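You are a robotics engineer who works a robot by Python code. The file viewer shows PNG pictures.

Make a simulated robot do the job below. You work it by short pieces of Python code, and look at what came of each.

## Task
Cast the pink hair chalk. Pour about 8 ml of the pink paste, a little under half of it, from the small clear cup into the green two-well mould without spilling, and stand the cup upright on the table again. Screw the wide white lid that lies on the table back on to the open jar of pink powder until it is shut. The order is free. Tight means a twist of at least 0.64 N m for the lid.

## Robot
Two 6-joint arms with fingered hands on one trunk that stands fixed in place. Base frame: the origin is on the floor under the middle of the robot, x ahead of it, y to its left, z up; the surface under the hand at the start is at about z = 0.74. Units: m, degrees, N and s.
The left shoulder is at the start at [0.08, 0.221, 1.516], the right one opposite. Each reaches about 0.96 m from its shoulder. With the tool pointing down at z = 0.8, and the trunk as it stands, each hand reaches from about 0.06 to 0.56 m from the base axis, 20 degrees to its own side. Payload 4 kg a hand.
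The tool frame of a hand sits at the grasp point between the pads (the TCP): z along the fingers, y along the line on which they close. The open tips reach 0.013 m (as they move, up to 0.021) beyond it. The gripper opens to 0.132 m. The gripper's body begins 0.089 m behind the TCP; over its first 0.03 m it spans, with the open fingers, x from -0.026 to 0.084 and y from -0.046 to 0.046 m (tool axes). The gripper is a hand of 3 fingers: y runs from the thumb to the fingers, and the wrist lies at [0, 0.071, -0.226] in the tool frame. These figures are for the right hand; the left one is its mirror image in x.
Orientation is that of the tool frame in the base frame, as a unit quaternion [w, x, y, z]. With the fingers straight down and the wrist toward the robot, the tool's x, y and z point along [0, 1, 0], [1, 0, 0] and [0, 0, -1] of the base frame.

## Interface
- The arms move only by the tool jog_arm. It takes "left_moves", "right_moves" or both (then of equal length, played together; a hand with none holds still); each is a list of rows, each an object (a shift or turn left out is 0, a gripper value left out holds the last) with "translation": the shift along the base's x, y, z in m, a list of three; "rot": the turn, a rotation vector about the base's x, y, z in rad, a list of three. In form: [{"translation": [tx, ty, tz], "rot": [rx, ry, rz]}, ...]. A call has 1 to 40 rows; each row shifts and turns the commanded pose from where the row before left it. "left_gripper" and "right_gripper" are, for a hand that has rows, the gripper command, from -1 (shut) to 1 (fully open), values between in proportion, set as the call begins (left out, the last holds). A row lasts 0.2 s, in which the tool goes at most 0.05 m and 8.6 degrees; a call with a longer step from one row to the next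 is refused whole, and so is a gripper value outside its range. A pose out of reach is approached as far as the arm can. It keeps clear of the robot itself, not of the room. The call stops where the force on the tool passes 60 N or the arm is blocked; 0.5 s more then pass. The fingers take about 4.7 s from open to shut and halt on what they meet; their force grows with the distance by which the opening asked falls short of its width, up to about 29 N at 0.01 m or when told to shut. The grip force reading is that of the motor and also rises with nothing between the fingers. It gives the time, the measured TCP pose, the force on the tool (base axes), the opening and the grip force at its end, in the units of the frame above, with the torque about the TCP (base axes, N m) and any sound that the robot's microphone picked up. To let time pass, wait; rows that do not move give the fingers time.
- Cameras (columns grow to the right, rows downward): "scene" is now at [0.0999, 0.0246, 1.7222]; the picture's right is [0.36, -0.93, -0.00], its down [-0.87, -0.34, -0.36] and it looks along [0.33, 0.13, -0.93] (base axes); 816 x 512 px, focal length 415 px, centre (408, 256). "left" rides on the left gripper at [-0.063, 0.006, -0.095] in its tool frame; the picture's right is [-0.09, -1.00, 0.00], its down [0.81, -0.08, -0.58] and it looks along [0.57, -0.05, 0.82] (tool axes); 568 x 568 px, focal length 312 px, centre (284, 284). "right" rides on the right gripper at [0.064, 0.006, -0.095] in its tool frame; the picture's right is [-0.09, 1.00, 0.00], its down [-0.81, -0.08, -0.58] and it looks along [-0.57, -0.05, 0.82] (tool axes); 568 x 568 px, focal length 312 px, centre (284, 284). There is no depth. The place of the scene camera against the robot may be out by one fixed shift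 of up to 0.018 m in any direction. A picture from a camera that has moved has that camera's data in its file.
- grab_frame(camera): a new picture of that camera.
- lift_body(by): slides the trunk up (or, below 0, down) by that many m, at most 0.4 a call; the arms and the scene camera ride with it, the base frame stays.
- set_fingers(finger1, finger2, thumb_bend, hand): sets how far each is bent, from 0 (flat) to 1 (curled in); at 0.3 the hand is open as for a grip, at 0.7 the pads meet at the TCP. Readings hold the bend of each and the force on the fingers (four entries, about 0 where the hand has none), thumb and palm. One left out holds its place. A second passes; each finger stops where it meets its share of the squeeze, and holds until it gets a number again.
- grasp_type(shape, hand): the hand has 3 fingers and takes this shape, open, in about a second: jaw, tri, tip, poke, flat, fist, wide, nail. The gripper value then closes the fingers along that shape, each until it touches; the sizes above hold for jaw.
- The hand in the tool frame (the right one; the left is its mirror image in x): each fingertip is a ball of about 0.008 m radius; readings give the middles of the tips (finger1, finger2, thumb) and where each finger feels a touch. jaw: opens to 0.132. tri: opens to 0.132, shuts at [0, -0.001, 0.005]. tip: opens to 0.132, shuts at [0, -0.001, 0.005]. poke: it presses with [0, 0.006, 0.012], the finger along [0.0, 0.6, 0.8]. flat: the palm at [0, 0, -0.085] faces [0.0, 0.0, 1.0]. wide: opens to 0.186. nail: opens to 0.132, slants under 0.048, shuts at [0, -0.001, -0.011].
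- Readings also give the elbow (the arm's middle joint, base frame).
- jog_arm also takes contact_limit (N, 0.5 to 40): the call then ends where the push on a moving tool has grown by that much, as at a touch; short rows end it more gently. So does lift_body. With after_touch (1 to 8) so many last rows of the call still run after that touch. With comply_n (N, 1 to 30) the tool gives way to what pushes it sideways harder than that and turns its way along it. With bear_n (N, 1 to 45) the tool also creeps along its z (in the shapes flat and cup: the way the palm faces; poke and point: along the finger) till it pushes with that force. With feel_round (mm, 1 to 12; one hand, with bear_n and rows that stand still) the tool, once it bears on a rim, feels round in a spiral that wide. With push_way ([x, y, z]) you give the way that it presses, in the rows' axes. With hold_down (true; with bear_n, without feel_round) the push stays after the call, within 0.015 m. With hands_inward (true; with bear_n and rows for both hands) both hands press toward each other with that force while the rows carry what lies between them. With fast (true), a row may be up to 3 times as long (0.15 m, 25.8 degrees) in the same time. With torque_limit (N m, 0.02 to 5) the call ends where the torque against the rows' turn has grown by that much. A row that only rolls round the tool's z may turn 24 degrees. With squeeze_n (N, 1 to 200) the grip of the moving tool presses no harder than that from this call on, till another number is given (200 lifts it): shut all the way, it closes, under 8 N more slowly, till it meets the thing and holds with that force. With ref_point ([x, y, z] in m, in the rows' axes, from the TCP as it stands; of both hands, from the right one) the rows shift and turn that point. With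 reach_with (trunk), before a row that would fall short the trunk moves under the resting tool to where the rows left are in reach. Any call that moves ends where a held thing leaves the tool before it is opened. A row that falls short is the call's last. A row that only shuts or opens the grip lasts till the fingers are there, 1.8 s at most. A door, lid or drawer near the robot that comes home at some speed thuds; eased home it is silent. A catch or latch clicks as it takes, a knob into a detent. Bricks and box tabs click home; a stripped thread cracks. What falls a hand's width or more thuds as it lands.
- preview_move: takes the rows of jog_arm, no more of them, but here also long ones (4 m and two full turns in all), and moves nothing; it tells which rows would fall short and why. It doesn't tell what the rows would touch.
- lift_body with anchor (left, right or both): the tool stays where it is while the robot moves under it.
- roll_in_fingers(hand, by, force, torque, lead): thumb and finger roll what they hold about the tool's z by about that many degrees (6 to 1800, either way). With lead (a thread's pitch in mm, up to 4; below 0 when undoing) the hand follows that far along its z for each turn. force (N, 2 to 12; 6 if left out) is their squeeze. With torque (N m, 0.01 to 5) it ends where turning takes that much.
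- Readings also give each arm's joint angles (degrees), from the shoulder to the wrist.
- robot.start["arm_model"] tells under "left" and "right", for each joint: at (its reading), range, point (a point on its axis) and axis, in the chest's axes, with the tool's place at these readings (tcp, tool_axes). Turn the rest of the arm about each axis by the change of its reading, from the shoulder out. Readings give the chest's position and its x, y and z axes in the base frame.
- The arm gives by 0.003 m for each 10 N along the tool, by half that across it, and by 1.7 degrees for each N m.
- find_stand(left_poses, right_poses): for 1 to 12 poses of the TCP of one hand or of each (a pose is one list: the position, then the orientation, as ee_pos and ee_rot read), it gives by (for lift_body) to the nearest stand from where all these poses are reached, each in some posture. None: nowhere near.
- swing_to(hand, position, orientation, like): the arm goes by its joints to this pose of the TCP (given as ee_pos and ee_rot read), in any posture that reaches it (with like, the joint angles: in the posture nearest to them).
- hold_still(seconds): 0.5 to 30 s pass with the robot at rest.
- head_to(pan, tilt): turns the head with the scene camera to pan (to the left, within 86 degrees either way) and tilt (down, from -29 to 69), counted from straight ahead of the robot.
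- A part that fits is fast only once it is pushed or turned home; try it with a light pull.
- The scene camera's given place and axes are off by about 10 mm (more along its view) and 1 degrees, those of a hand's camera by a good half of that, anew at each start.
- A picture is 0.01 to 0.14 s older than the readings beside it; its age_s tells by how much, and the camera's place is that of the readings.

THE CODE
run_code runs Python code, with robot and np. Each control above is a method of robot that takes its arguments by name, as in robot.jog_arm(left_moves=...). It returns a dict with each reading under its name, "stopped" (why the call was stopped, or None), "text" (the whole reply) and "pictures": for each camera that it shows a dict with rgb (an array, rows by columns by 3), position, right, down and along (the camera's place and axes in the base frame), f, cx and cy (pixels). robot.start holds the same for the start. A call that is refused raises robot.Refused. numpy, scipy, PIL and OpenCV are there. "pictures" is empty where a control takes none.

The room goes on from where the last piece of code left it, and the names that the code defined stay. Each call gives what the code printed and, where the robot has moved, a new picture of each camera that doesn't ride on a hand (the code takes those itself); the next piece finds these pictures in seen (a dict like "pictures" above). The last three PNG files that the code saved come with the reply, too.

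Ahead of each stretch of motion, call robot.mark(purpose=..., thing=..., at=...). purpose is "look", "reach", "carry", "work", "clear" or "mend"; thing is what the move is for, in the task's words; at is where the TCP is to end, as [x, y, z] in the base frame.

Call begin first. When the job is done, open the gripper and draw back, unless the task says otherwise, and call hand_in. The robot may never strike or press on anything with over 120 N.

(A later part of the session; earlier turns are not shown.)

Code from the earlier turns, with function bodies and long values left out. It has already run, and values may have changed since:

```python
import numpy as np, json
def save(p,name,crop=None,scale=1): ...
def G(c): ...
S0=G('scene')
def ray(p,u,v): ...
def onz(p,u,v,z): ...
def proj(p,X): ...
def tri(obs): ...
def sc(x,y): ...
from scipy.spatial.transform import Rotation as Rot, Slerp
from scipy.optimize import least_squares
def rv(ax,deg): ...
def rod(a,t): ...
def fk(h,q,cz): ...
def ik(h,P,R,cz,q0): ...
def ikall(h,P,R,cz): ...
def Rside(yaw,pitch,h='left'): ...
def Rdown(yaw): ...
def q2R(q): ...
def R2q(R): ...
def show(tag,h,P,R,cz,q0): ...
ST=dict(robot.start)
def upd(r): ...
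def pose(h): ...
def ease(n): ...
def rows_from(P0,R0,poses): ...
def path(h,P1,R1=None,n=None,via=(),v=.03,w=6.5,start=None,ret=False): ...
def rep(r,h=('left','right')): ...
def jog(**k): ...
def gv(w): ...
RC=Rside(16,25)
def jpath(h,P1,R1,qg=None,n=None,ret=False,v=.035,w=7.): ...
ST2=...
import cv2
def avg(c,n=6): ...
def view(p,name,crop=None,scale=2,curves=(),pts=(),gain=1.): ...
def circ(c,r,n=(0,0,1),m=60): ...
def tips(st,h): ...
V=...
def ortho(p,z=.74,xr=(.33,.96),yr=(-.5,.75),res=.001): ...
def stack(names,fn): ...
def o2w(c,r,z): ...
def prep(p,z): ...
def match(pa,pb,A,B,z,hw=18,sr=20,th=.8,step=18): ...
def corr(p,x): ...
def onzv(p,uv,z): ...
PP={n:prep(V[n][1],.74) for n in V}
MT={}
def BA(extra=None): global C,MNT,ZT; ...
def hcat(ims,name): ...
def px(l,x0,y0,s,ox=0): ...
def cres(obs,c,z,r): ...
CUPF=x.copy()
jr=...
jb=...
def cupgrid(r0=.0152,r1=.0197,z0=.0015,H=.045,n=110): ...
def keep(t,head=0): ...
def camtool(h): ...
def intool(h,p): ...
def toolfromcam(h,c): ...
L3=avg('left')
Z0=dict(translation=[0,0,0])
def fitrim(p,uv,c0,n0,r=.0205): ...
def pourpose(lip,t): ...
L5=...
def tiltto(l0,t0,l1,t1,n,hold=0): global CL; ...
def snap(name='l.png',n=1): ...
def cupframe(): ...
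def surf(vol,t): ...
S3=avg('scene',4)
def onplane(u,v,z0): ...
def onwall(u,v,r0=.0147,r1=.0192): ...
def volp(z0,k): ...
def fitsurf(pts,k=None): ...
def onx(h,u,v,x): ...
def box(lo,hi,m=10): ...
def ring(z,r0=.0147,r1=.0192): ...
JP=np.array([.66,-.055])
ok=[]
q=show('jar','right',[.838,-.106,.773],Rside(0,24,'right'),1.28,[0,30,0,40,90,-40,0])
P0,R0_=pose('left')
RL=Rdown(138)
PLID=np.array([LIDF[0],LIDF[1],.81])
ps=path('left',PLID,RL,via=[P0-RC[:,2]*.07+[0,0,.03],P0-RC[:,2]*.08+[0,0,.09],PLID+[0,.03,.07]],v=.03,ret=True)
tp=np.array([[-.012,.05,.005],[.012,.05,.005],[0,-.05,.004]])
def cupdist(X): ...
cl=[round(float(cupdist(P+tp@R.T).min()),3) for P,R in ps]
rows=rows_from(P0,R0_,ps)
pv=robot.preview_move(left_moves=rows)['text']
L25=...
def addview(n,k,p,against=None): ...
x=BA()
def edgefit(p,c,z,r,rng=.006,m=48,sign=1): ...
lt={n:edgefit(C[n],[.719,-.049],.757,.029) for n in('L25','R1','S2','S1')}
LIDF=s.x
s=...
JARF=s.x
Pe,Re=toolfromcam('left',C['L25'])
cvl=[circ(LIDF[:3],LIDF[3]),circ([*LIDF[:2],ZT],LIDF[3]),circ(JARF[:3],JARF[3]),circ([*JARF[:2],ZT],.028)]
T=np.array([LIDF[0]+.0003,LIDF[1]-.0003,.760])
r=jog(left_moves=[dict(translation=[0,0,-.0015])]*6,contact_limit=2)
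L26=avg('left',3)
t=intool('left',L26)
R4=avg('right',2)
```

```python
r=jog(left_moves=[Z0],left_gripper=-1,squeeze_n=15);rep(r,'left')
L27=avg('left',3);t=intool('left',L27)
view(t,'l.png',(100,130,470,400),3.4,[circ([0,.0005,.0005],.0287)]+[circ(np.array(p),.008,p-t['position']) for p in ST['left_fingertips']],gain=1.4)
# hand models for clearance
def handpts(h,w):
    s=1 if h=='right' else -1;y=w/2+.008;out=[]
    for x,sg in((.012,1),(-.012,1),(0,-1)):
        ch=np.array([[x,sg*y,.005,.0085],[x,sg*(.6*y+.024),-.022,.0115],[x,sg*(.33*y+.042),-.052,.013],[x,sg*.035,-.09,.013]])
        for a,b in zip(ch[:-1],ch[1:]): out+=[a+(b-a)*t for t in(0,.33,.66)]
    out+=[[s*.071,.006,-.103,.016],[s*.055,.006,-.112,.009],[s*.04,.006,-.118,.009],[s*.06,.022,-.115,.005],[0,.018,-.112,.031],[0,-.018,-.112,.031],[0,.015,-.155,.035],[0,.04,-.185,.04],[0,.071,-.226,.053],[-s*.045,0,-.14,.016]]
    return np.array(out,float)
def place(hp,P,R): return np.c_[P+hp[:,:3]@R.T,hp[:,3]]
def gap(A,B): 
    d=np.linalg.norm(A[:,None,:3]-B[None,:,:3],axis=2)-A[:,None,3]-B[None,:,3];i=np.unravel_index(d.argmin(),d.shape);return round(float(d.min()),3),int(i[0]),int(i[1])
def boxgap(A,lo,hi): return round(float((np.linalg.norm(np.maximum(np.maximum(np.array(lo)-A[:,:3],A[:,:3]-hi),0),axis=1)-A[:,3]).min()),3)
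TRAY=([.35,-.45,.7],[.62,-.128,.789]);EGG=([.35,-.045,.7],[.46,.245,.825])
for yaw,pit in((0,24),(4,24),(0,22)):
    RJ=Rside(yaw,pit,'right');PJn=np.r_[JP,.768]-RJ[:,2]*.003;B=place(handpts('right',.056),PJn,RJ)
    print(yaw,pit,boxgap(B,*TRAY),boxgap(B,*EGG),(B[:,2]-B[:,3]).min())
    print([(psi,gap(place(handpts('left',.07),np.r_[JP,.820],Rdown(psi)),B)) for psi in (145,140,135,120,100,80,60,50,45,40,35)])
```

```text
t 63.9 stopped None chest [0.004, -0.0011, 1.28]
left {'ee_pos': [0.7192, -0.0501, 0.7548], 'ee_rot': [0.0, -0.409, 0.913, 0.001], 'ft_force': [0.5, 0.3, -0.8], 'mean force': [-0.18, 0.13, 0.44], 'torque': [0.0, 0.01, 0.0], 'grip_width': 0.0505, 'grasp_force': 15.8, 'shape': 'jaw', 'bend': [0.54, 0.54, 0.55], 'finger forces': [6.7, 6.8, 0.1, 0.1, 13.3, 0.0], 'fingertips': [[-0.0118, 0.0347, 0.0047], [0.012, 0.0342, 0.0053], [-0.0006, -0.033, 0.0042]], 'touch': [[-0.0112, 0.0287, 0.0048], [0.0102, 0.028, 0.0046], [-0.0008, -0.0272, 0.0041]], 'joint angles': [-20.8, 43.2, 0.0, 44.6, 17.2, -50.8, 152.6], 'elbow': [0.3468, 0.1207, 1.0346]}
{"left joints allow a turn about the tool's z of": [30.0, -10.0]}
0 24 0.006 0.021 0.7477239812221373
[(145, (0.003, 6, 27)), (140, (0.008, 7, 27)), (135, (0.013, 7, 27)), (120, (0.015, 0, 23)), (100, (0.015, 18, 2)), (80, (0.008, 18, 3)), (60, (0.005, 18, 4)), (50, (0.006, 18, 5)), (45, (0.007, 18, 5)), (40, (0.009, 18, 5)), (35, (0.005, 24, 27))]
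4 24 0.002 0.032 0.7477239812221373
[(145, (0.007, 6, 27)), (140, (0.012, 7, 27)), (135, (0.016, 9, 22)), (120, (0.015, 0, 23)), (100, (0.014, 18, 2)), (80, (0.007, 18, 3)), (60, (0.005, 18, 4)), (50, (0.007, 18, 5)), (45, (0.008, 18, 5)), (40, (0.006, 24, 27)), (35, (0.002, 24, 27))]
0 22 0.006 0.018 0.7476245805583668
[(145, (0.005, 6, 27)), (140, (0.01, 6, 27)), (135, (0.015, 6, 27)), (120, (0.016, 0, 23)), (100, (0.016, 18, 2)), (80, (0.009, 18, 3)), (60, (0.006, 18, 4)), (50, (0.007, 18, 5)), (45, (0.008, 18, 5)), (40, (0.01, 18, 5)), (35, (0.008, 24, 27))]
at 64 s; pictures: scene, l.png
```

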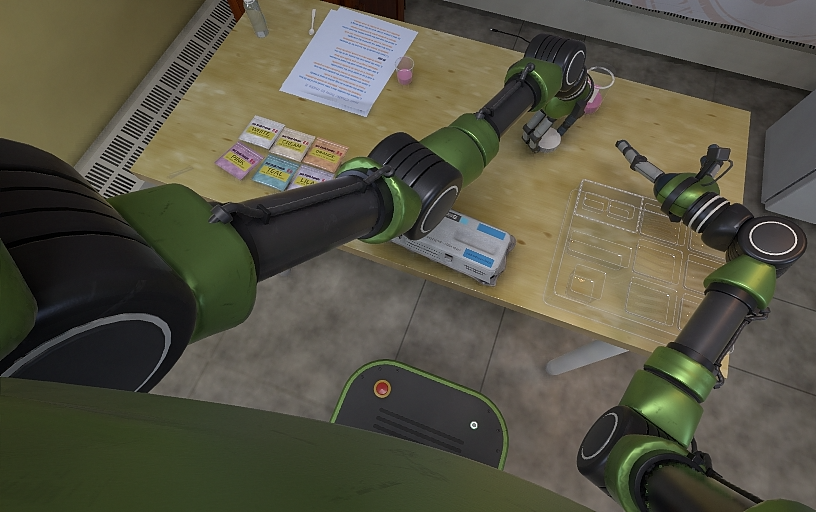

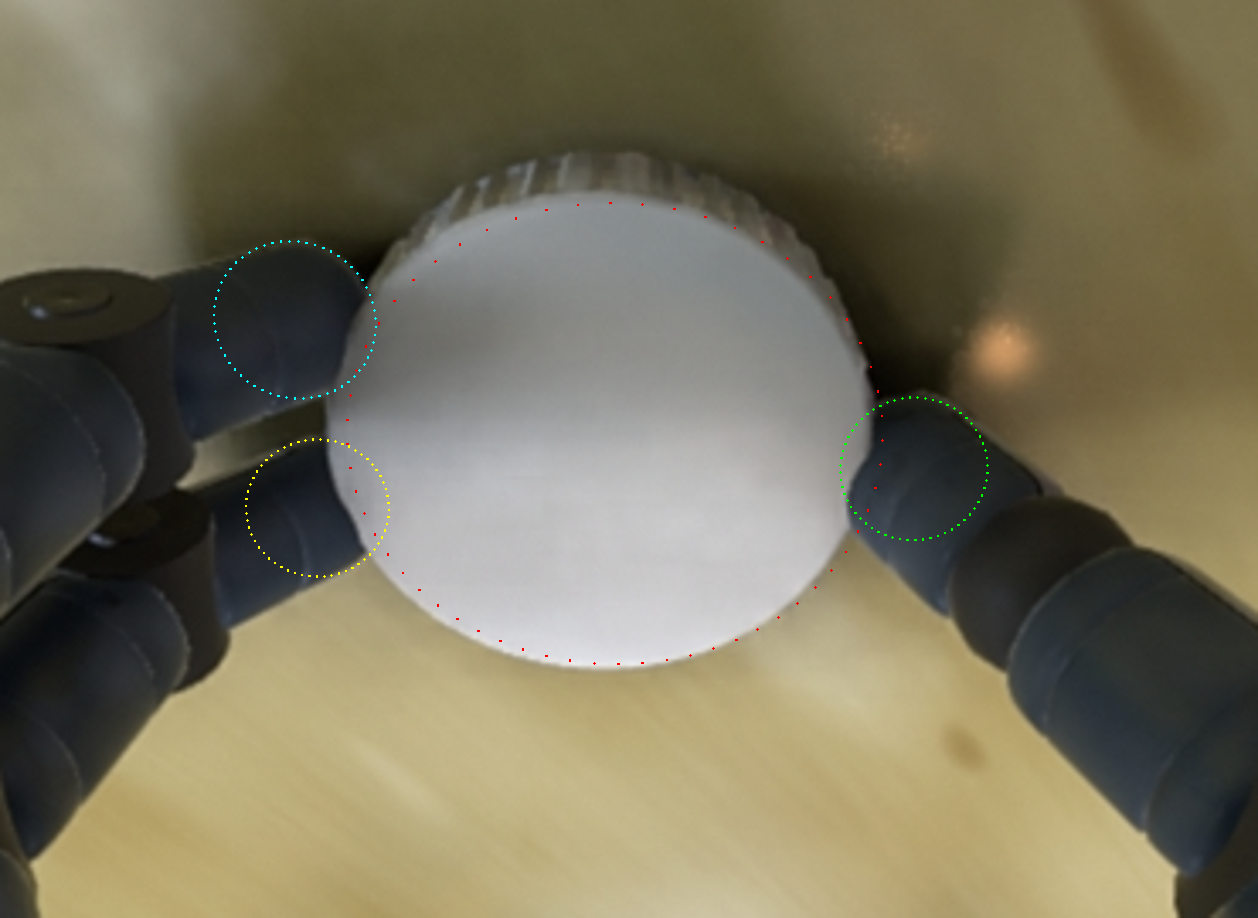

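```python
def cam_in_tool(c,P,R,mirror=False):
    M=np.diag([-1,1,1.]) if mirror else np.eye(3);q=dict(c);q['position']=M@R.T@(c['position']-P)
    for k in('right','down','along'): q[k]=M@R.T@c[k]
    return q
ca=cam_in_tool(corr(S3,MNT['s']),np.array([.5217,.1039,.8009]),q2R([0.078,-0.138,0.987,0.012]),True)
cb=cam_in_tool(C['S2'],np.array(ST2['right_ee_pos']),q2R(ST2['right_ee_rot']))
cc=cam_in_tool(C['S1'],np.array(robot.start['right_ee_pos']),q2R(robot.start['right_ee_rot']))
blk=tri([(ca,360+572/6,70+597/6),(cb,600+380/5,120+470/5)]);print(blk)
cc['rgb']=S0['rgb'];view(cc,'a.png',(580,115,690,245),8,pts=[blk[0],[.071,.006,-.103]],gain=1.6)
for jp in((.66,-.055),(.67,-.045),(.675,-.04),(.68,-.03),(.68,-.04)):
  for yaw,pit in((0,24),(4,24)):
    RJ=Rside(yaw,pit,'right');PJn=np.r_[jp,.765]-RJ[:,2]*.003;hp=handpts('right',.054);hp[-1,:3]=blk[0];B=place(hp,PJn,RJ)
    q,e=ik('left',np.r_[jp,.822],Rdown(42),1.28,[-20,60,0,35,40,-104,66])
    print(jp,yaw,pit,'tray',boxgap(B,*TRAY),'egg',boxgap(B,*EGG),'low',(B[:,2]-B[:,3]).min().round(4),'elbow',int(q[3]),round(e,4),[(psi,gap(place(handpts('left',.066),np.r_[jp,.819],Rdown(psi)),B)[0]) for psi in (142,138,80,60,45,42)])
```

```text
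(array([-0.0371,  0.    , -0.1242]), [array([0.5, 0.4]), array([ 0.7, -0.1])])
(0.66, -0.055) 0 24 tray 0.006 egg 0.02 low 0.7447 elbow 30 0.0 [(142, 0.006), (138, 0.01), (80, 0.01), (60, 0.007), (45, 0.009), (42, 0.01)]
(0.66, -0.055) 4 24 tray 0.003 egg 0.031 low 0.7447 elbow 30 0.0 [(142, 0.01), (138, 0.014), (80, 0.009), (60, 0.007), (45, 0.01), (42, 0.008)]
(0.67, -0.045) 0 24 tray 0.016 egg 0.018 low 0.7447 elbow 23 0.0 [(142, 0.006), (138, 0.01), (80, 0.01), (60, 0.007), (45, 0.009), (42, 0.01)]
(0.67, -0.045) 4 24 tray 0.013 egg 0.028 low 0.7447 elbow 23 0.0 [(142, 0.01), (138, 0.014), (80, 0.009), (60, 0.007), (45, 0.01), (42, 0.008)]
(0.675, -0.04) 0 24 tray 0.018 egg 0.018 low 0.7447 elbow 16 0.0 [(142, 0.006), (138, 0.01), (80, 0.01), (60, 0.007), (45, 0.009), (42, 0.01)]
(0.675, -0.04) 4 24 tray 0.016 egg 0.028 low 0.7447 elbow 16 0.0 [(142, 0.01), (138, 0.014), (80, 0.009), (60, 0.007), (45, 0.01), (42, 0.008)]
(0.68, -0.03) 0 24 tray 0.021 egg 0.013 low 0.7447 elbow 12 0.0007 [(142, 0.006), (138, 0.01), (80, 0.01), (60, 0.007), (45, 0.009), (42, 0.01)]
(0.68, -0.03) 4 24 tray 0.017 egg 0.025 low 0.7447 elbow 12 0.0007 [(142, 0.01), (138, 0.014), (80, 0.009), (60, 0.007), (45, 0.01), (42, 0.008)]
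(0.68, -0.04) 0 24 tray 0.018 egg 0.022 low 0.7447 elbow 12 0.0026 [(142, 0.006), (138, 0.01), (80, 0.01), (60, 0.007), (45, 0.009), (42, 0.01)]
(0.68, -0.04) 4 24 tray 0.016 egg 0.032 low 0.7447 elbow 12 0.0026 [(142, 0.01), (138, 0.014), (80, 0.009), (60, 0.007), (45, 0.01), (42, 0.008)]
at 64 s; pictures: a.png
```

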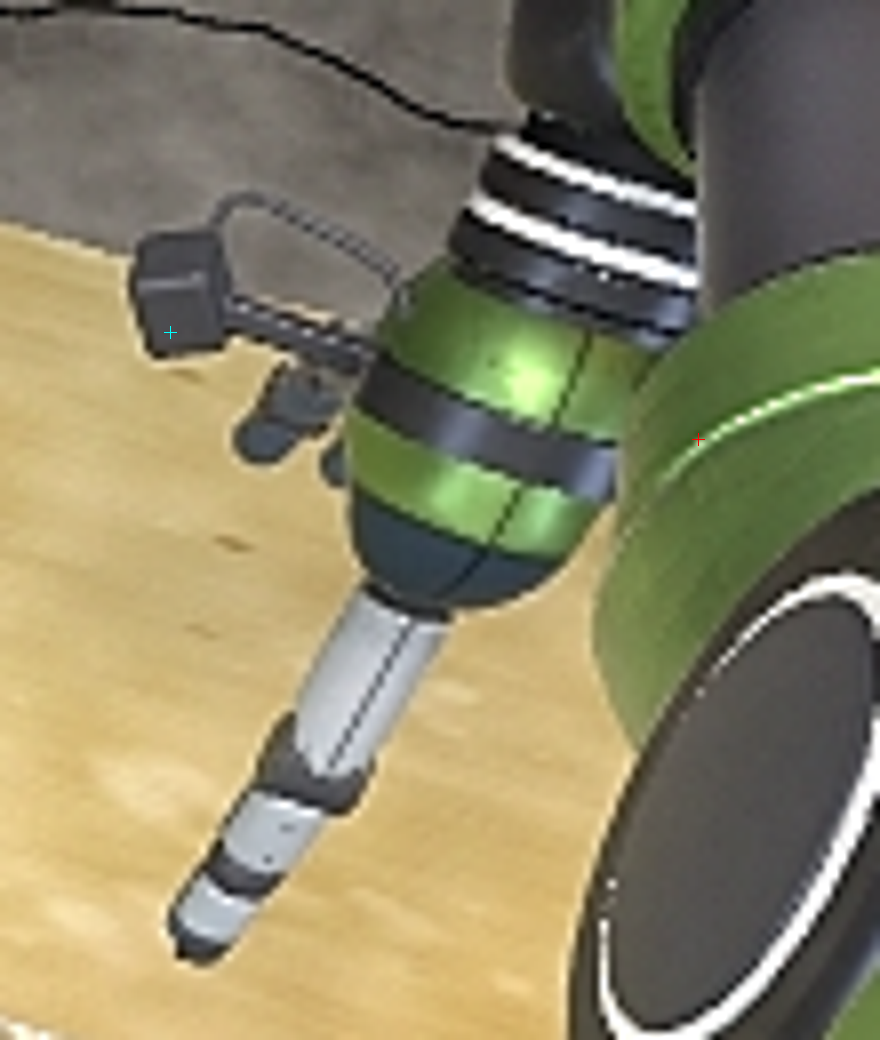

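```python
_hp=handpts
def handpts(h,w):
    a=_hp(h,w);a[-1,:3]=[-.037 if h=='right' else .037,0,-.124];return a
JP=np.array([.668,-.040]);RJ=Rside(3,25,'right')
GJ=np.array([JARF[0],JARF[1],.7652])-RJ[:,2]*.003
PW=np.array([.675,.012,.865]);PRE=GJ-RJ[:,2]*.07
Pl0=pose('left')[0];Pr0,Rr0=toolfromcam('right',C['R2']);print(Pr0,pose('right')[0])
pl=path('left',PW,RL,via=[Pl0+[0,0,.07]],start=(Pl0,RL),n=9,ret=True);pl+=[pl[-1]]*3
pr=path('right',PRE,RJ,via=[PRE-RJ[:,2]*.05+[0,-.03,.02]],start=(Pr0,Rr0),n=10,ret=True);pr=[(Pr0,Rr0)]*2+pr
gs=[(gap(place(handpts('left',.055),*a),place(handpts('right',.12),*b))[0],boxgap(place(handpts('right',.12),*b),*TRAY)) for a,b in zip(pl,pr)];print(gs)
lm=rows_from(Pl0,RL,pl);rm=rows_from(Pr0,Rr0,pr);pv=robot.preview_move(left_moves=lm,right_moves=rm)['text'];print(pv)
if np.min(gs)>.025 and 'every row' in pv:
    robot.mark(purpose='reach',thing='open jar of pink powder',at=[float(x) for x in GJ])
    r=jog(left_moves=lm,right_moves=rm,right_gripper=gv(.088));rep(r);CL=pl[-1];CR=pr[-1]
    R5=avg('right',4);L28=avg('left',3);ST28=dict(ST)
    view(corr(R5,MNT['r']),'r.png',(80,40,500,400),3,cvl[2:],gain=1.4)
    view(intool('left',L28),'l.png',(100,130,470,400),3.4,[circ([0,.0015,-.001],.0287)],gain=1.4)
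```

```text
[ 0.6691 -0.238   0.8623] [ 0.6678 -0.2396  0.8605]
[(0.078, 0.065), (0.083, 0.065), (0.088, 0.064), (0.089, 0.062), (0.07, 0.057), (0.058, 0.052), (0.056, 0.046), (0.054, 0.039), (0.045, 0.031), (0.037, 0.025), (0.038, 0.024), (0.04, 0.026)]
every row is in reach
left fingertips at the last pose, as now bent (base frame): [[0.658, 0.045, 0.86], [0.642, 0.027, 0.86], [0.7, -0.009, 0.861]]
right fingertips at the last pose, as now bent (base frame): [[0.792, -0.185, 0.804], [0.782, -0.186, 0.782], [0.778, -0.037, 0.794]]
at 64 s; pictures: scene
```

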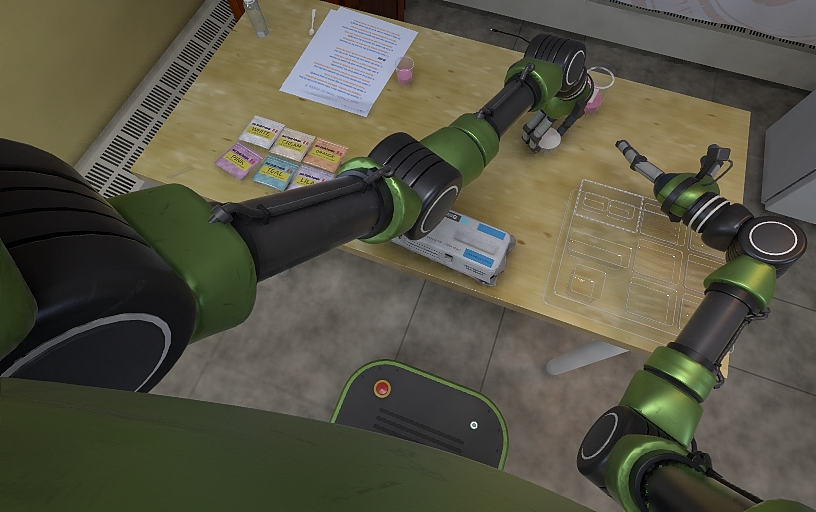

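```python
robot.mark(purpose='reach',thing='open jar of pink powder',at=[float(x) for x in GJ])
r=jog(left_moves=lm,right_moves=rm,right_gripper=gv(.088));rep(r);CL=pl[-1];CR=pr[-1]
R5=avg('right',4);L28=avg('left',3);ST28=dict(ST)
view(corr(R5,MNT['r']),'r.png',(80,40,500,400),3,cvl[2:],gain=1.4)
view(intool('left',L28),'l.png',(100,130,470,400),3.4,[circ([0,.0015,-.001],.0287)],gain=1.4)
t=intool('right',R5);view(t,'a.png',(60,160,520,380),3,[circ(np.array(p),.008,p-t['position']) for p in ST['right_fingertips']],gain=1.4)
```

```text
t 66.8 stopped None chest [0.0047, -0.0007, 1.28]
left {'ee_pos': [0.6768, 0.0151, 0.8647], 'ee_rot': [0.001, -0.409, 0.913, 0.0], 'ft_force': [0.4, 0.2, 0.0], 'torque': [0.0, -0.01, -0.04], 'grip_width': 0.0505, 'grasp_force': 15.4, 'shape': 'jaw', 'bend': [0.54, 0.55, 0.55], 'finger forces': [7.5, 6.8, 0.1, 0.1, 14.0, 0.1], 'fingertips': [[-0.0118, 0.0347, 0.0047], [0.012, 0.0342, 0.0053], [-0.0006, -0.033, 0.0042]], 'touch': [[-0.0112, 0.0289, 0.0054], [0.01, 0.0272, 0.0039], [-0.0008, -0.0269, 0.0031]], 'joint angles': [-16.4, 32.7, 0.0, 81.7, 16.4, -77.5, 156.4], 'elbow': [0.3055, 0.1523, 0.9846]}
right {'ee_pos': [0.7771, -0.112, 0.7952], 'ee_rot': [-0.015, 0.843, 0.023, 0.537], 'ft_force': [-0.2, -0.4, 1.1], 'torque': [0.0, -0.02, 0.0], 'grip_width': 0.0868, 'grasp_force': 0.1, 'shape': 'jaw', 'bend': [0.44, 0.44, 0.43], 'finger forces': [0.0, 0.1, 0.0, 0.1, 0.1, 0.1], 'fingertips': [[0.0118, 0.0517, 0.0055], [-0.012, 0.0509, 0.0044], [0.0002, -0.0526, 0.0048]], 'joint angles': [-3.1, 18.3, 0.0, 70.7, 64.3, -45.6, 34.5], 'elbow': [0.2355, -0.2139, 0.9371]}
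{"left joints allow a turn about the tool's z of": [90.0, -10.0], "right joints allow a turn about the tool's z of": [70.0, -270.0]}
at 67 s; pictures: scene, r.png, l.png, a.png
```

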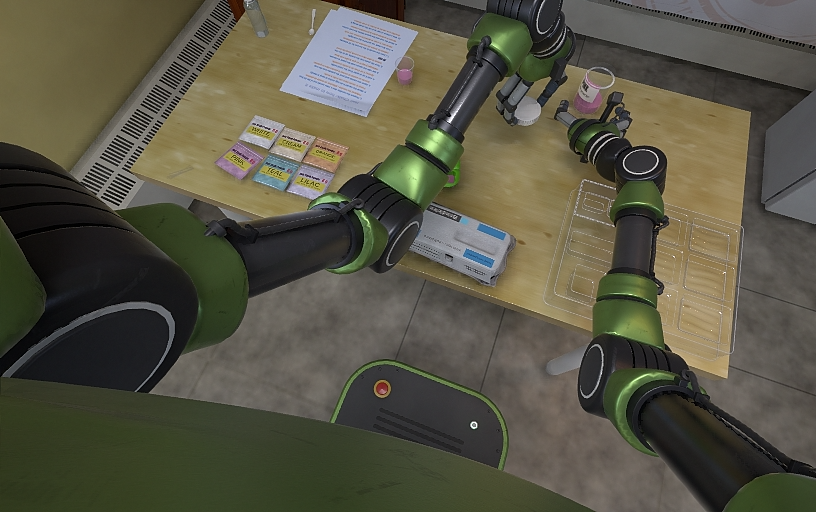

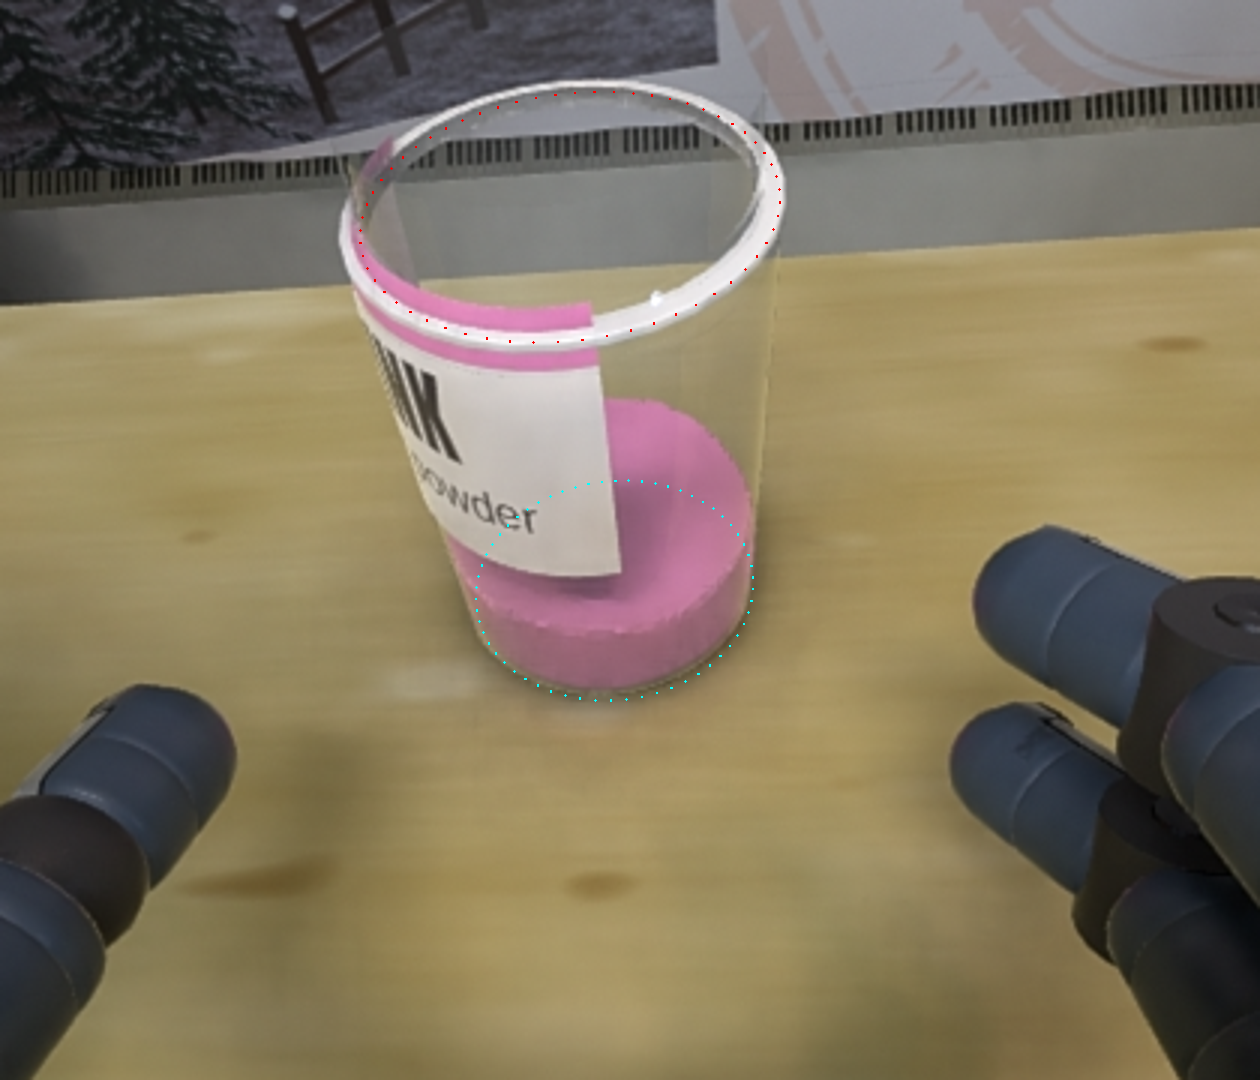

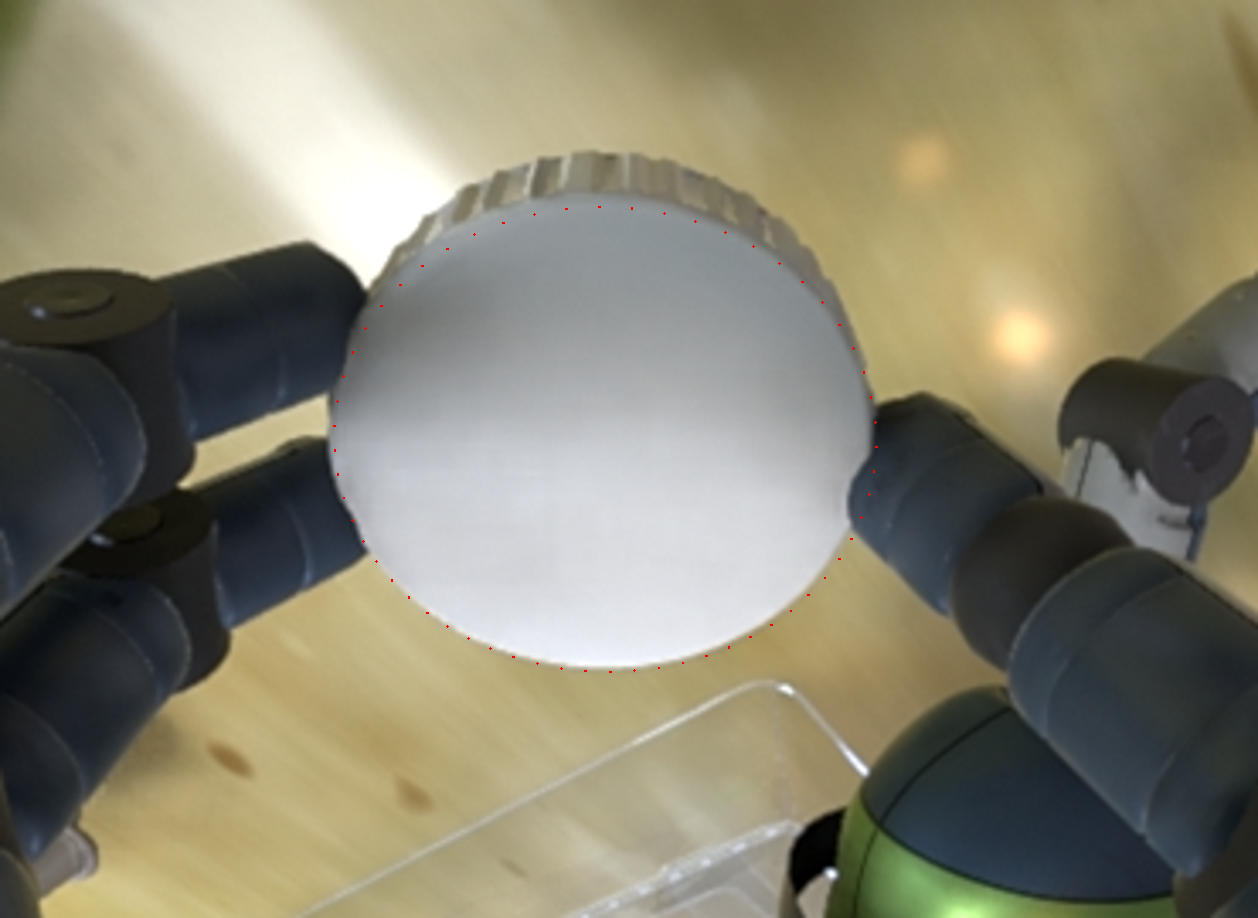

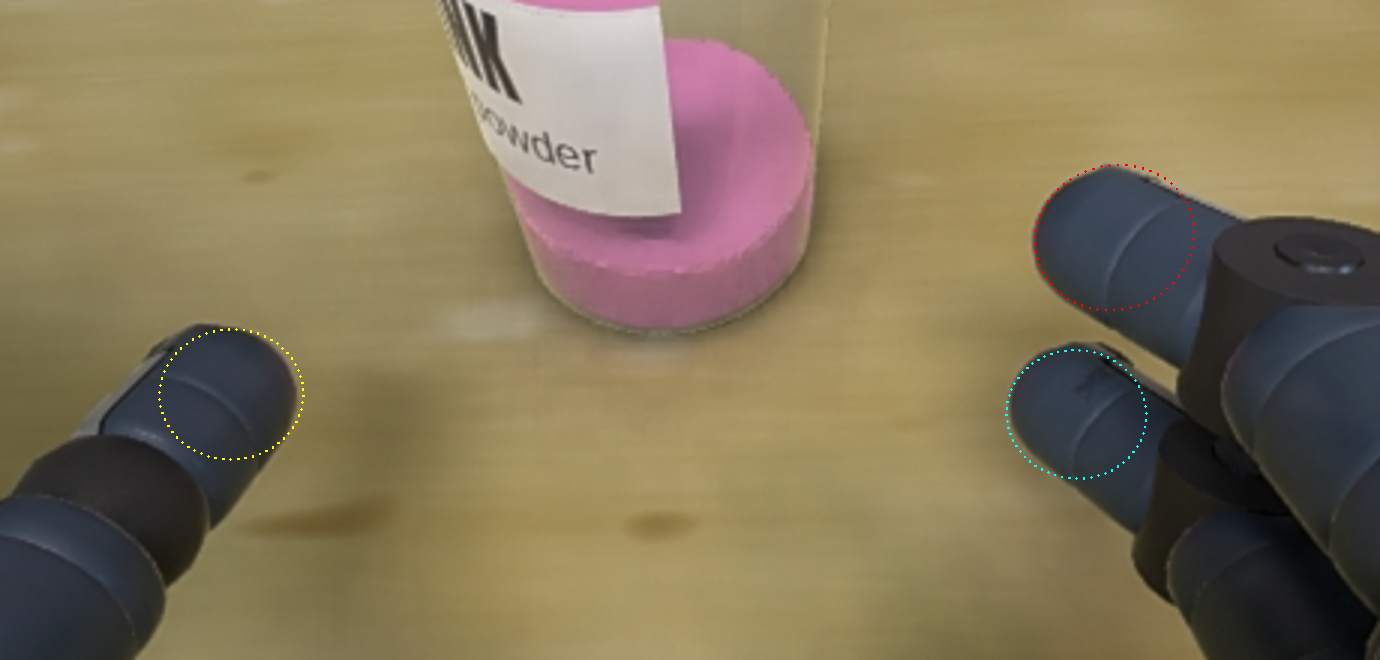

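```python
addview('R5','r',R5);x=BA()
jr['R5']=px([(590,87),(772,190),(735,262),(650,325),(540,342),(420,322),(350,235),(400,150),(490,103),(720,115)],80,40,3)
jb['R5']=px([(600,696),(690,672),(740,625),(520,675),(482,635)],80,40,3)
s=least_squares(lambda x:np.r_[cres(jr,x[:2],x[2],x[3]),cres({'R5':jb['R5']},x[:2],ZT+.001,x[4])]*1000,[.84,-.11,.82,.027,.027],x_scale=.001);print('jar',s.x,np.abs(s.fun).max());JARF=s.x
Pe,Re=toolfromcam('right',C['R5']);print(Pe,CR[0],np.degrees(Rot.from_matrix(Re@RJ.T).as_rotvec()))
GJ=np.array([JARF[0],JARF[1],.7665])-RJ[:,2]*.003+RJ[:,1]*.0005
r=jog(right_moves=path('right',GJ,RJ,start=(Pe,RJ),v=.016),right_gripper=gv(.074));rep(r,'right');CR=(GJ,RJ);print(GJ)
R6=avg('right',4);ST6=dict(ST)
cj=[circ(JARF[:3],JARF[3]),circ([*JARF[:2],ZT],JARF[4]),circ([*JARF[:2],.830],JARF[4])]
view(corr(R6,MNT['r']),'r.png',(80,30,500,400),3,cj,gain=1.4)
```

```text
S1 R5 32; S2 R5 20; R1 R5 31; R2 R5 23; ZT 0.7411329696852598 0.0010523733940581473
s [ 0.0023  0.0028  0.0168  0.0133 -0.0055  0.0131] [0.0014 0.0012 0.0017 0.0012 0.0014 0.0015]
l [ 0.0009  0.004  -0.0001  0.0057 -0.0012 -0.003 ] [0.0007 0.0007 0.001  0.0011 0.001  0.0013]
r [ 0.0009 -0.0038  0.0056  0.0037  0.0064 -0.0026] [0.0009 0.0007 0.001  0.0013 0.0011 0.0013]
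median mm 0.18476186371294
jar [ 0.8448 -0.1061  0.819   0.0274  0.028 ] 2.023348582372693
[ 0.7771 -0.1103  0.7946] [ 0.7788 -0.1097  0.7961] [-0.0723  0.0579  0.222 ]
t 68.5 stopped None chest [0.0052, -0.0007, 1.28]
right {'ee_pos': [0.8428, -0.1076, 0.7673], 'ee_rot': [-0.015, 0.842, 0.023, 0.538], 'ft_force': [-0.3, -1.0, 0.4], 'torque': [-0.01, -0.03, -0.01], 'grip_width': 0.0734, 'grasp_force': 0.1, 'shape': 'jaw', 'bend': [0.48, 0.48, 0.48], 'finger forces': [0.0, 0.1, 0.0, 0.1, 0.0, 0.0], 'fingertips': [[0.0118, 0.0452, 0.0042], [-0.0126, 0.0453, 0.005], [0.0002, -0.0465, 0.0036]], 'joint angles': [-3.1, 34.0, 0.0, 40.9, 78.7, -41.1, 14.7], 'elbow': [0.318, -0.2084, 0.9912]}
{"right joints allow a turn about the tool's z of": [60.0, -220.0]}
[ 0.8421 -0.1067  0.7678]
at 69 s; pictures: scene, r.png
```

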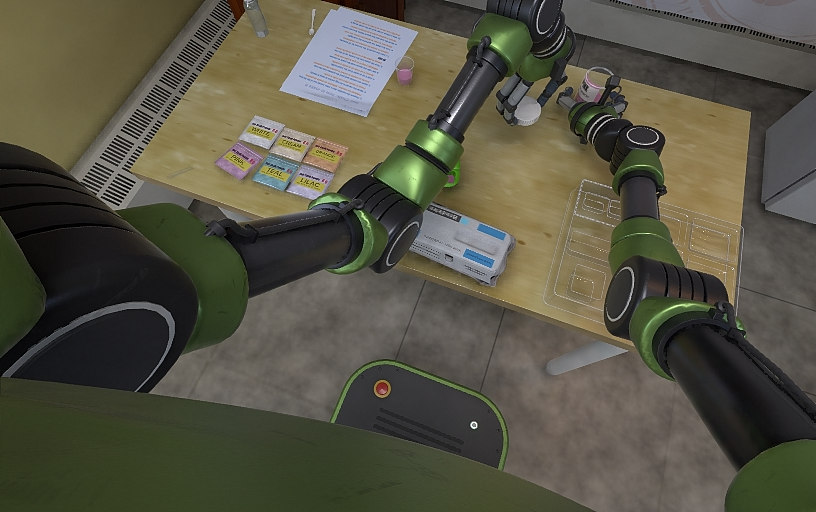

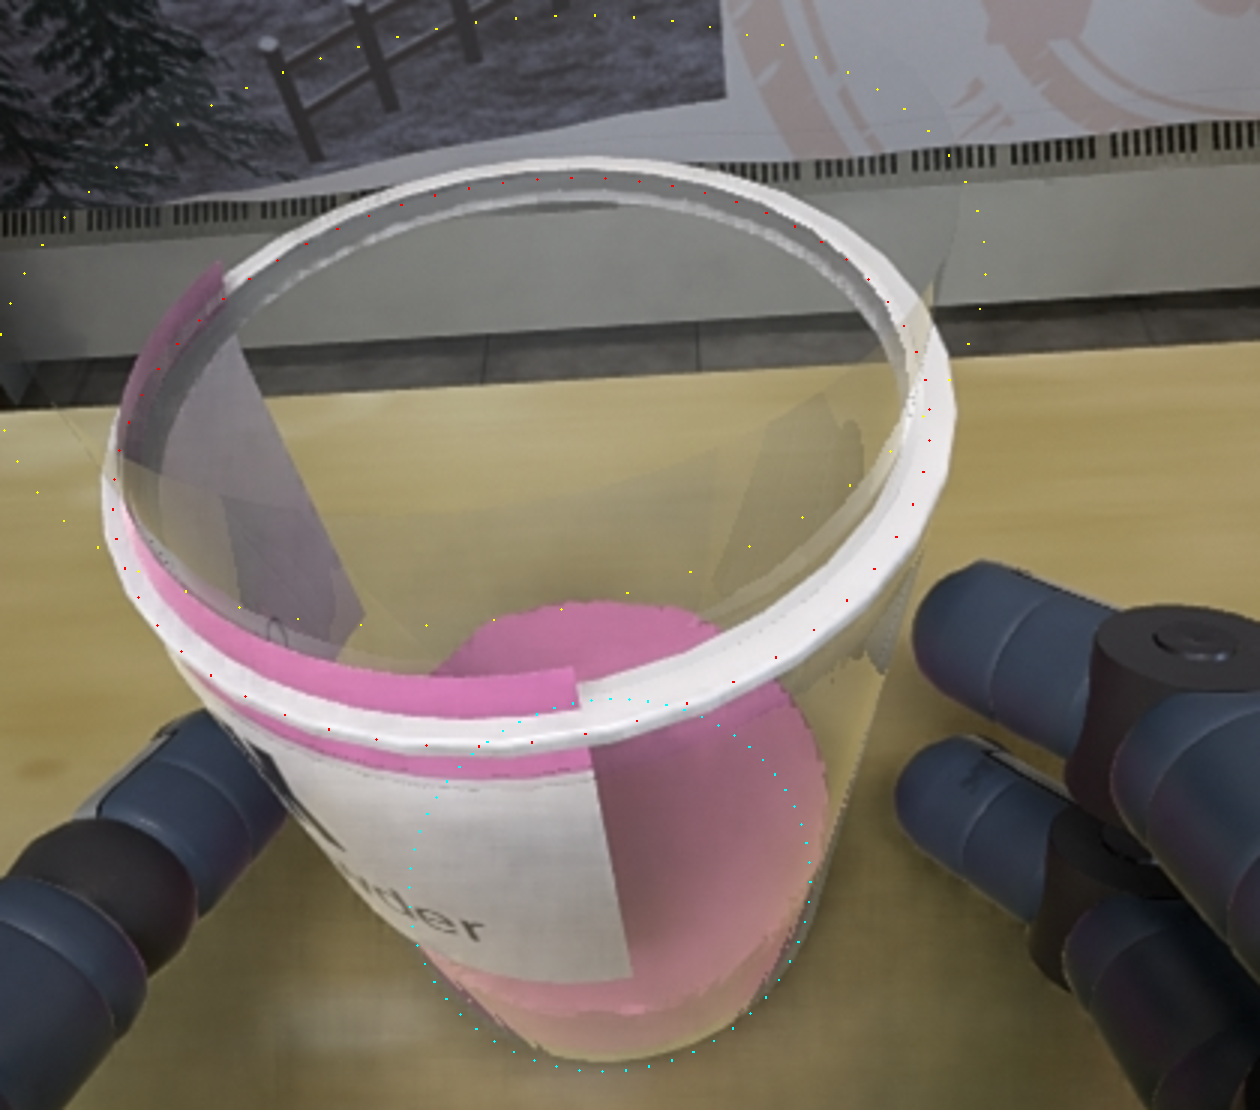

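```python
r=jog(right_moves=[Z0],right_gripper=-1,squeeze_n=200);rep(r)
R7=avg('right',4);ST7=dict(ST)
view(corr(R7,MNT['r']),'r.png',(60,10,500,420),3,cj,gain=1.4)
```

```text
t 70.1 stopped None chest [0.005, -0.0006, 1.28]
left {'ee_pos': [0.6768, 0.0151, 0.8647], 'ee_rot': [0.001, -0.409, 0.913, 0.0], 'ft_force': [0.5, -0.4, -0.4], 'mean force': [0.18, -0.02, -0.02], 'torque': [0.0, -0.01, 0.03], 'grip_width': 0.0505, 'grasp_force': 15.0, 'shape': 'jaw', 'bend': [0.54, 0.55, 0.55], 'finger forces': [7.4, 7.5, 0.0, 0.0, 14.5, 0.0], 'fingertips': [[-0.0118, 0.0347, 0.0047], [0.0119, 0.0327, 0.0048], [-0.0006, -0.033, 0.0042]], 'touch': [[-0.0115, 0.0296, 0.0054], [0.0102, 0.0279, 0.0036], [-0.0003, -0.027, 0.0045]], 'joint angles': [-16.4, 32.7, 0.0, 81.8, 16.4, -77.6, 156.5], 'elbow': [0.3055, 0.1523, 0.9846]}
right {'ee_pos': [0.8425, -0.1075, 0.7671], 'ee_rot': [-0.015, 0.843, 0.024, 0.537], 'ft_force': [0.2, 0.6, 0.6], 'mean force': [0.1, -0.05, 0.14], 'torque': [-0.02, 0.0, -0.01], 'grip_width': 0.0506, 'grasp_force': 29.0, 'shape': 'jaw', 'bend': [0.55, 0.54, 0.54], 'finger forces': [13.7, 14.2, 0.0, 0.1, 27.8, 0.0], 'fingertips': [[0.0118, 0.033, 0.0054], [-0.012, 0.0345, 0.0054], [0.0, -0.0313, 0.0028]], 'touch': [[0.0107, 0.0289, 0.0043], [-0.0116, 0.0297, 0.0058], [-0.0009, -0.027, 0.0017]], 'joint angles': [-3.1, 34.0, 0.0, 40.9, 78.6, -41.1, 14.9], 'elbow': [0.318, -0.2084, 0.9912]}
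{"right joints allow a turn about the tool's z of": [60.0, -220.0]}
at 70 s; pictures: scene, r.png
```

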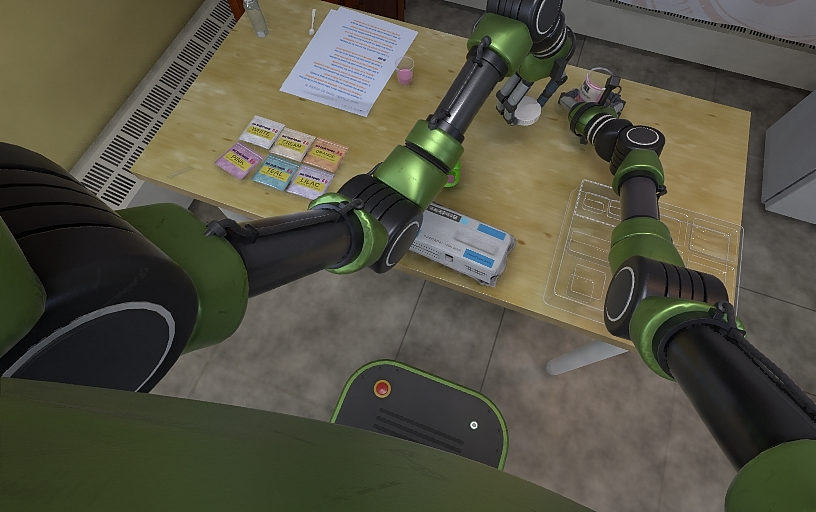

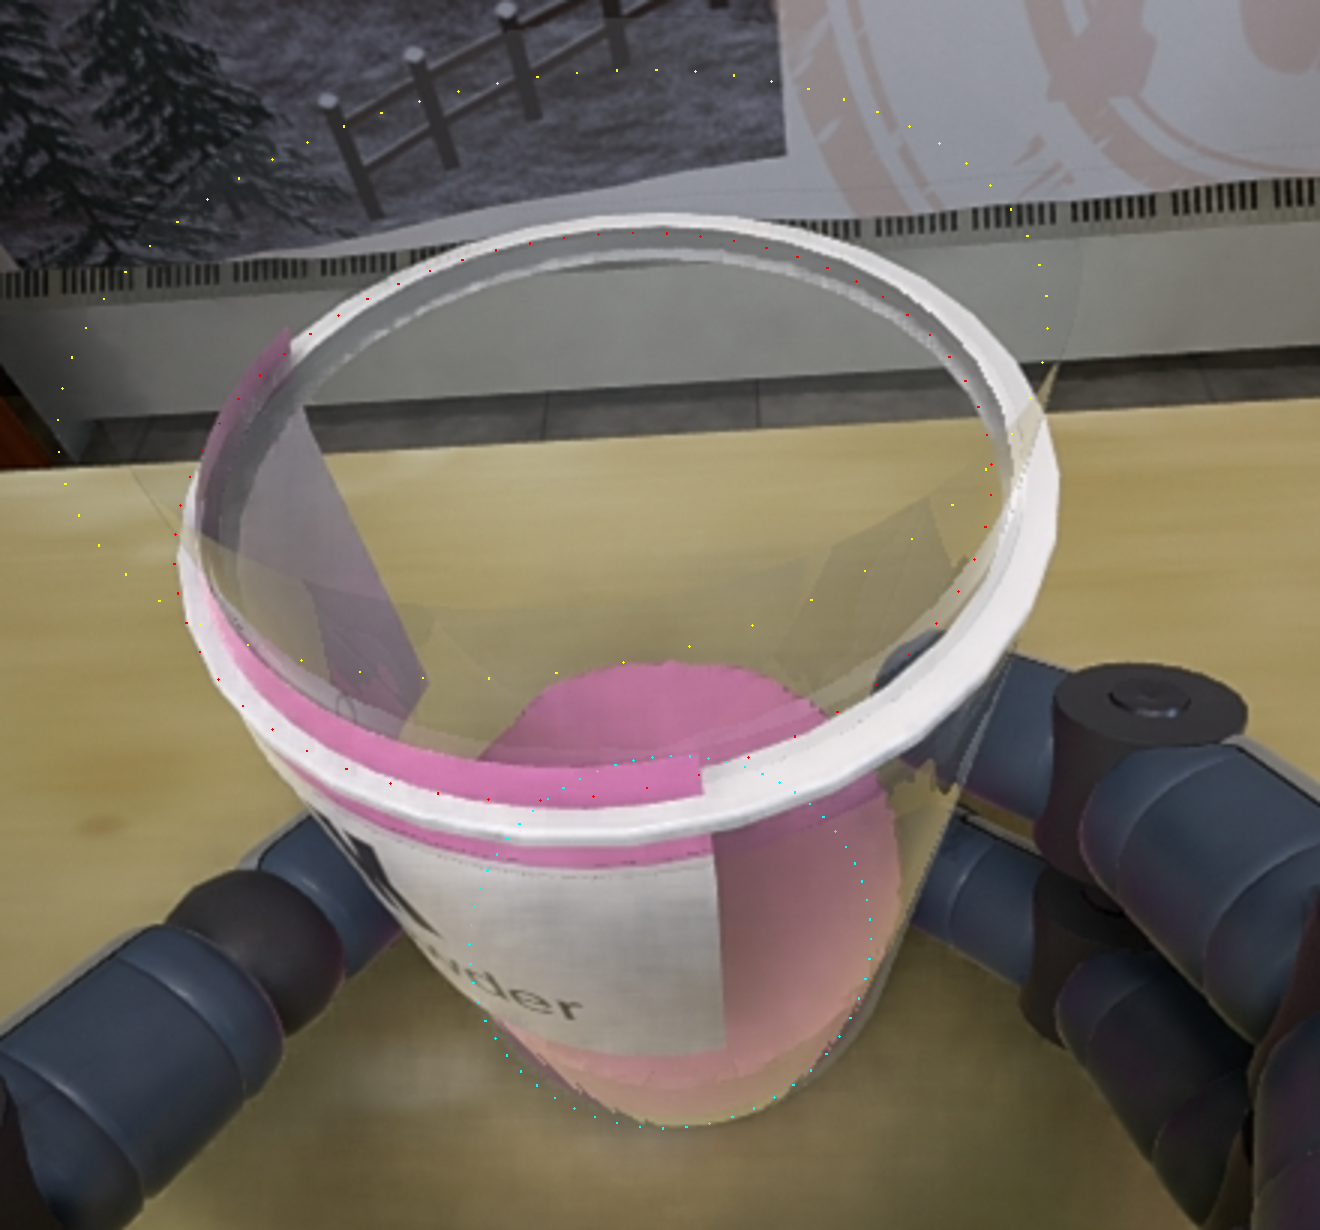

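```python
ctr=camtool('right')
ring6=px([(570,156),(956,410),(101,495),(460,755),(800,672),(925,535),(880,262),(750,183),(400,183),(280,240),(135,610),(250,710),(640,733)],80,30,3)
ring7=px([(660,213),(1059,490),(178,565),(570,848),(900,757),(1025,622),(985,333),(850,243),(490,243),(360,298),(215,680),(340,792),(745,826)],60,10,3)
n0=RJ.T@[0,0,1.];c0=RJ.T@(np.array(JARF[:3])-GJ)
f6=fitrim(ctr,ring6,c0,n0,.0287);f7=fitrim(ctr,ring7,c0,n0,.0287)
for f in(f6,f7): print(RJ@f[0],RJ@f[1],f[2])
u6=px([(573,667),(632,977),(594,768),(220,262),(365,615)],80,30,3);u7=px([(698,753),(726,1047),(714,857),(287,328),(428,684)],60,10,3)
def oncyl(c,u,v,cc,n,r,far):
    a,d=ray(c,u,v);w=a-cc;w2=w-n*(w@n);d2=d-n*(d@n);rt=np.roots([d2@d2,2*w2@d2,w2@w2-r*r]).real;return a+d*(rt.max() if far else rt.min())
X6=np.array([oncyl(ctr,u,v,f6[0],n0,.0275,i>2) for i,(u,v) in enumerate(u6)])
def f(x):
    R=Rot.from_rotvec(x[3:]).as_matrix();return np.r_[(proj(ctr,(X6-f6[0])@R.T+f6[0]+x[:3])-u7).ravel(),(f6[0]+x[:3]-f7[0])*3000]
s=least_squares(f,np.zeros(6),x_scale=[.001]*3+[.01]*3);print('shift',RJ@s.x[:3],'rot deg',np.degrees(RJ@s.x[3:]),np.abs(s.fun).max())
tilt=RJ@s.x[3:];tilt[2]=0
```

```text
[0.001  0.0004 0.0524] [-0.0161 -0.0099  0.9998] 0.3481557279862262
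[-0.001  -0.0017  0.053 ] [-0.0309 -0.0065  0.9995] 0.32075378378718794
shift [-0.0022 -0.0022  0.0008] rot deg [ 0.416  -1.0616  2.2635] 1.6676637025308878
at 70 s; pictures: none, as the robot has not moved
```

```python
RJ2=Rot.from_rotvec(np.radians([-.1,.95,0])).as_matrix()@RJ
JT=f7[0].copy()
PJ=np.r_[JP-(RJ2@JT)[:2],GJ[2]+.003]
pr=path('right',PJ,RJ2,via=[GJ+[0,0,.016],PJ+[.02,-.01,.012]],start=CR,v=.02,ret=True)
gs=[(gap(place(handpts('left',.055),*pose('left')),place(handpts('right',.054),*b))[0],boxgap(place(handpts('right',.054),*b),*TRAY),boxgap(place(handpts('right',.054),*b),*EGG)) for b in pr];print(gs)
rm=rows_from(*CR,pr);pv=robot.preview_move(right_moves=rm)['text'];print(pv)
if np.min(gs)>.01 and 'every row' in pv:
    robot.mark(purpose='carry',thing='open jar of pink powder, into reach of both hands',at=[float(x) for x in PJ-[0,0,.004]])
    r=jog(right_moves=rm);print(r['right_ee_pos'],r['right_ft_force'],r['stopped'])
    r=jog(right_moves=[dict(translation=[0,0,-.0015])]*6,contact_limit=3);rep(r)
    R8=avg('right',4);L29=avg('left',4);ST29=dict(ST)
    cj=[circ(np.r_[JP,.819],.0287),circ([*JP,ZT],.027),circ([*JP,.830],.0265)]
    view(corr(R8,MNT['r']),'r.png',(60,0,500,420),2.5,cj,gain=1.4)
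    view(corr(L29,MNT['l']),'l.png',None,2.2,cj,gain=1.4)
```

```text
[(0.059, 0.027, 0.178), (0.051, 0.029, 0.167), (0.041, 0.032, 0.151), (0.036, 0.029, 0.134), (0.035, 0.029, 0.118), (0.035, 0.03, 0.102), (0.039, 0.026, 0.087), (0.045, 0.025, 0.072), (0.045, 0.02, 0.058), (0.045, 0.018, 0.044), (0.048, 0.018, 0.032), (0.051, 0.02, 0.026)]
every row is in reach
right fingertips at the last pose, as now bent (base frame): [[0.681, -0.073, 0.78], [0.671, -0.075, 0.758], [0.671, -0.008, 0.77]]
[0.67, -0.0404, 0.77] [-0.3, 0.1, -0.6] None
t 74.7 stopped stopped in row 6 (right hand): the force on the tool changed by as much as was asked; the commanded pose now lies on the row's line, as far along as the tool got chest [0.0032, 0.0004, 1.2808]
left {'ee_pos': [0.6769, 0.0153, 0.8646], 'ee_rot': [0.001, -0.409, 0.913, 0.0], 'ft_force': [0.1, 0.3, 0.4], 'torque': [0.01, -0.02, 0.01], 'grip_width': 0.0505, 'grasp_force': 15.0, 'shape': 'jaw', 'bend': [0.54, 0.55, 0.55], 'finger forces': [7.4, 7.4, 0.0, 0.0, 14.4, 0.0], 'fingertips': [[-0.0118, 0.0347, 0.0047], [0.0119, 0.0327, 0.0048], [-0.0006, -0.033, 0.0042]], 'touch': [[-0.0111, 0.0291, 0.0051], [0.0104, 0.0279, 0.0042], [-0.0005, -0.0276, 0.0041]], 'joint angles': [-16.4, 32.8, 0.0, 81.5, 16.4, -77.5, 156.4], 'elbow': [0.304, 0.1545, 0.9872]}
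right {'ee_pos': [0.6705, -0.0379, 0.7663], 'ee_rot': [-0.014, 0.849, 0.023, 0.528], 'ft_force': [0.0, 1.5, 0.2], 'torque': [0.03, -0.01, 0.0], 'grip_width': 0.0506, 'grasp_force': 29.5, 'shape': 'jaw', 'bend': [0.55, 0.54, 0.54], 'finger forces': [14.4, 14.1, 0.0, 0.0, 28.5, 0.1], 'fingertips': [[0.0118, 0.033, 0.0054], [-0.0118, 0.034, 0.0054], [0.0, -0.0313, 0.0028]], 'touch': [[0.0114, 0.028, 0.0037], [-0.011, 0.0288, 0.0064], [-0.0001, -0.0269, 0.0017]], 'joint angles': [-14.4, 3.4, 0.0, 86.2, 56.1, -36.5, 45.4], 'elbow': [0.1403, -0.2055, 0.9086]}
{"right joints allow a turn about the tool's z of": [30.0, -290.0], 'stopped in row 6 (right hand)': "the force on the tool changed by as much as was asked; the commanded pose now lies on the row's line, as far along as the tool got"}
at 75 s; pictures: scene, r.png, l.png
```

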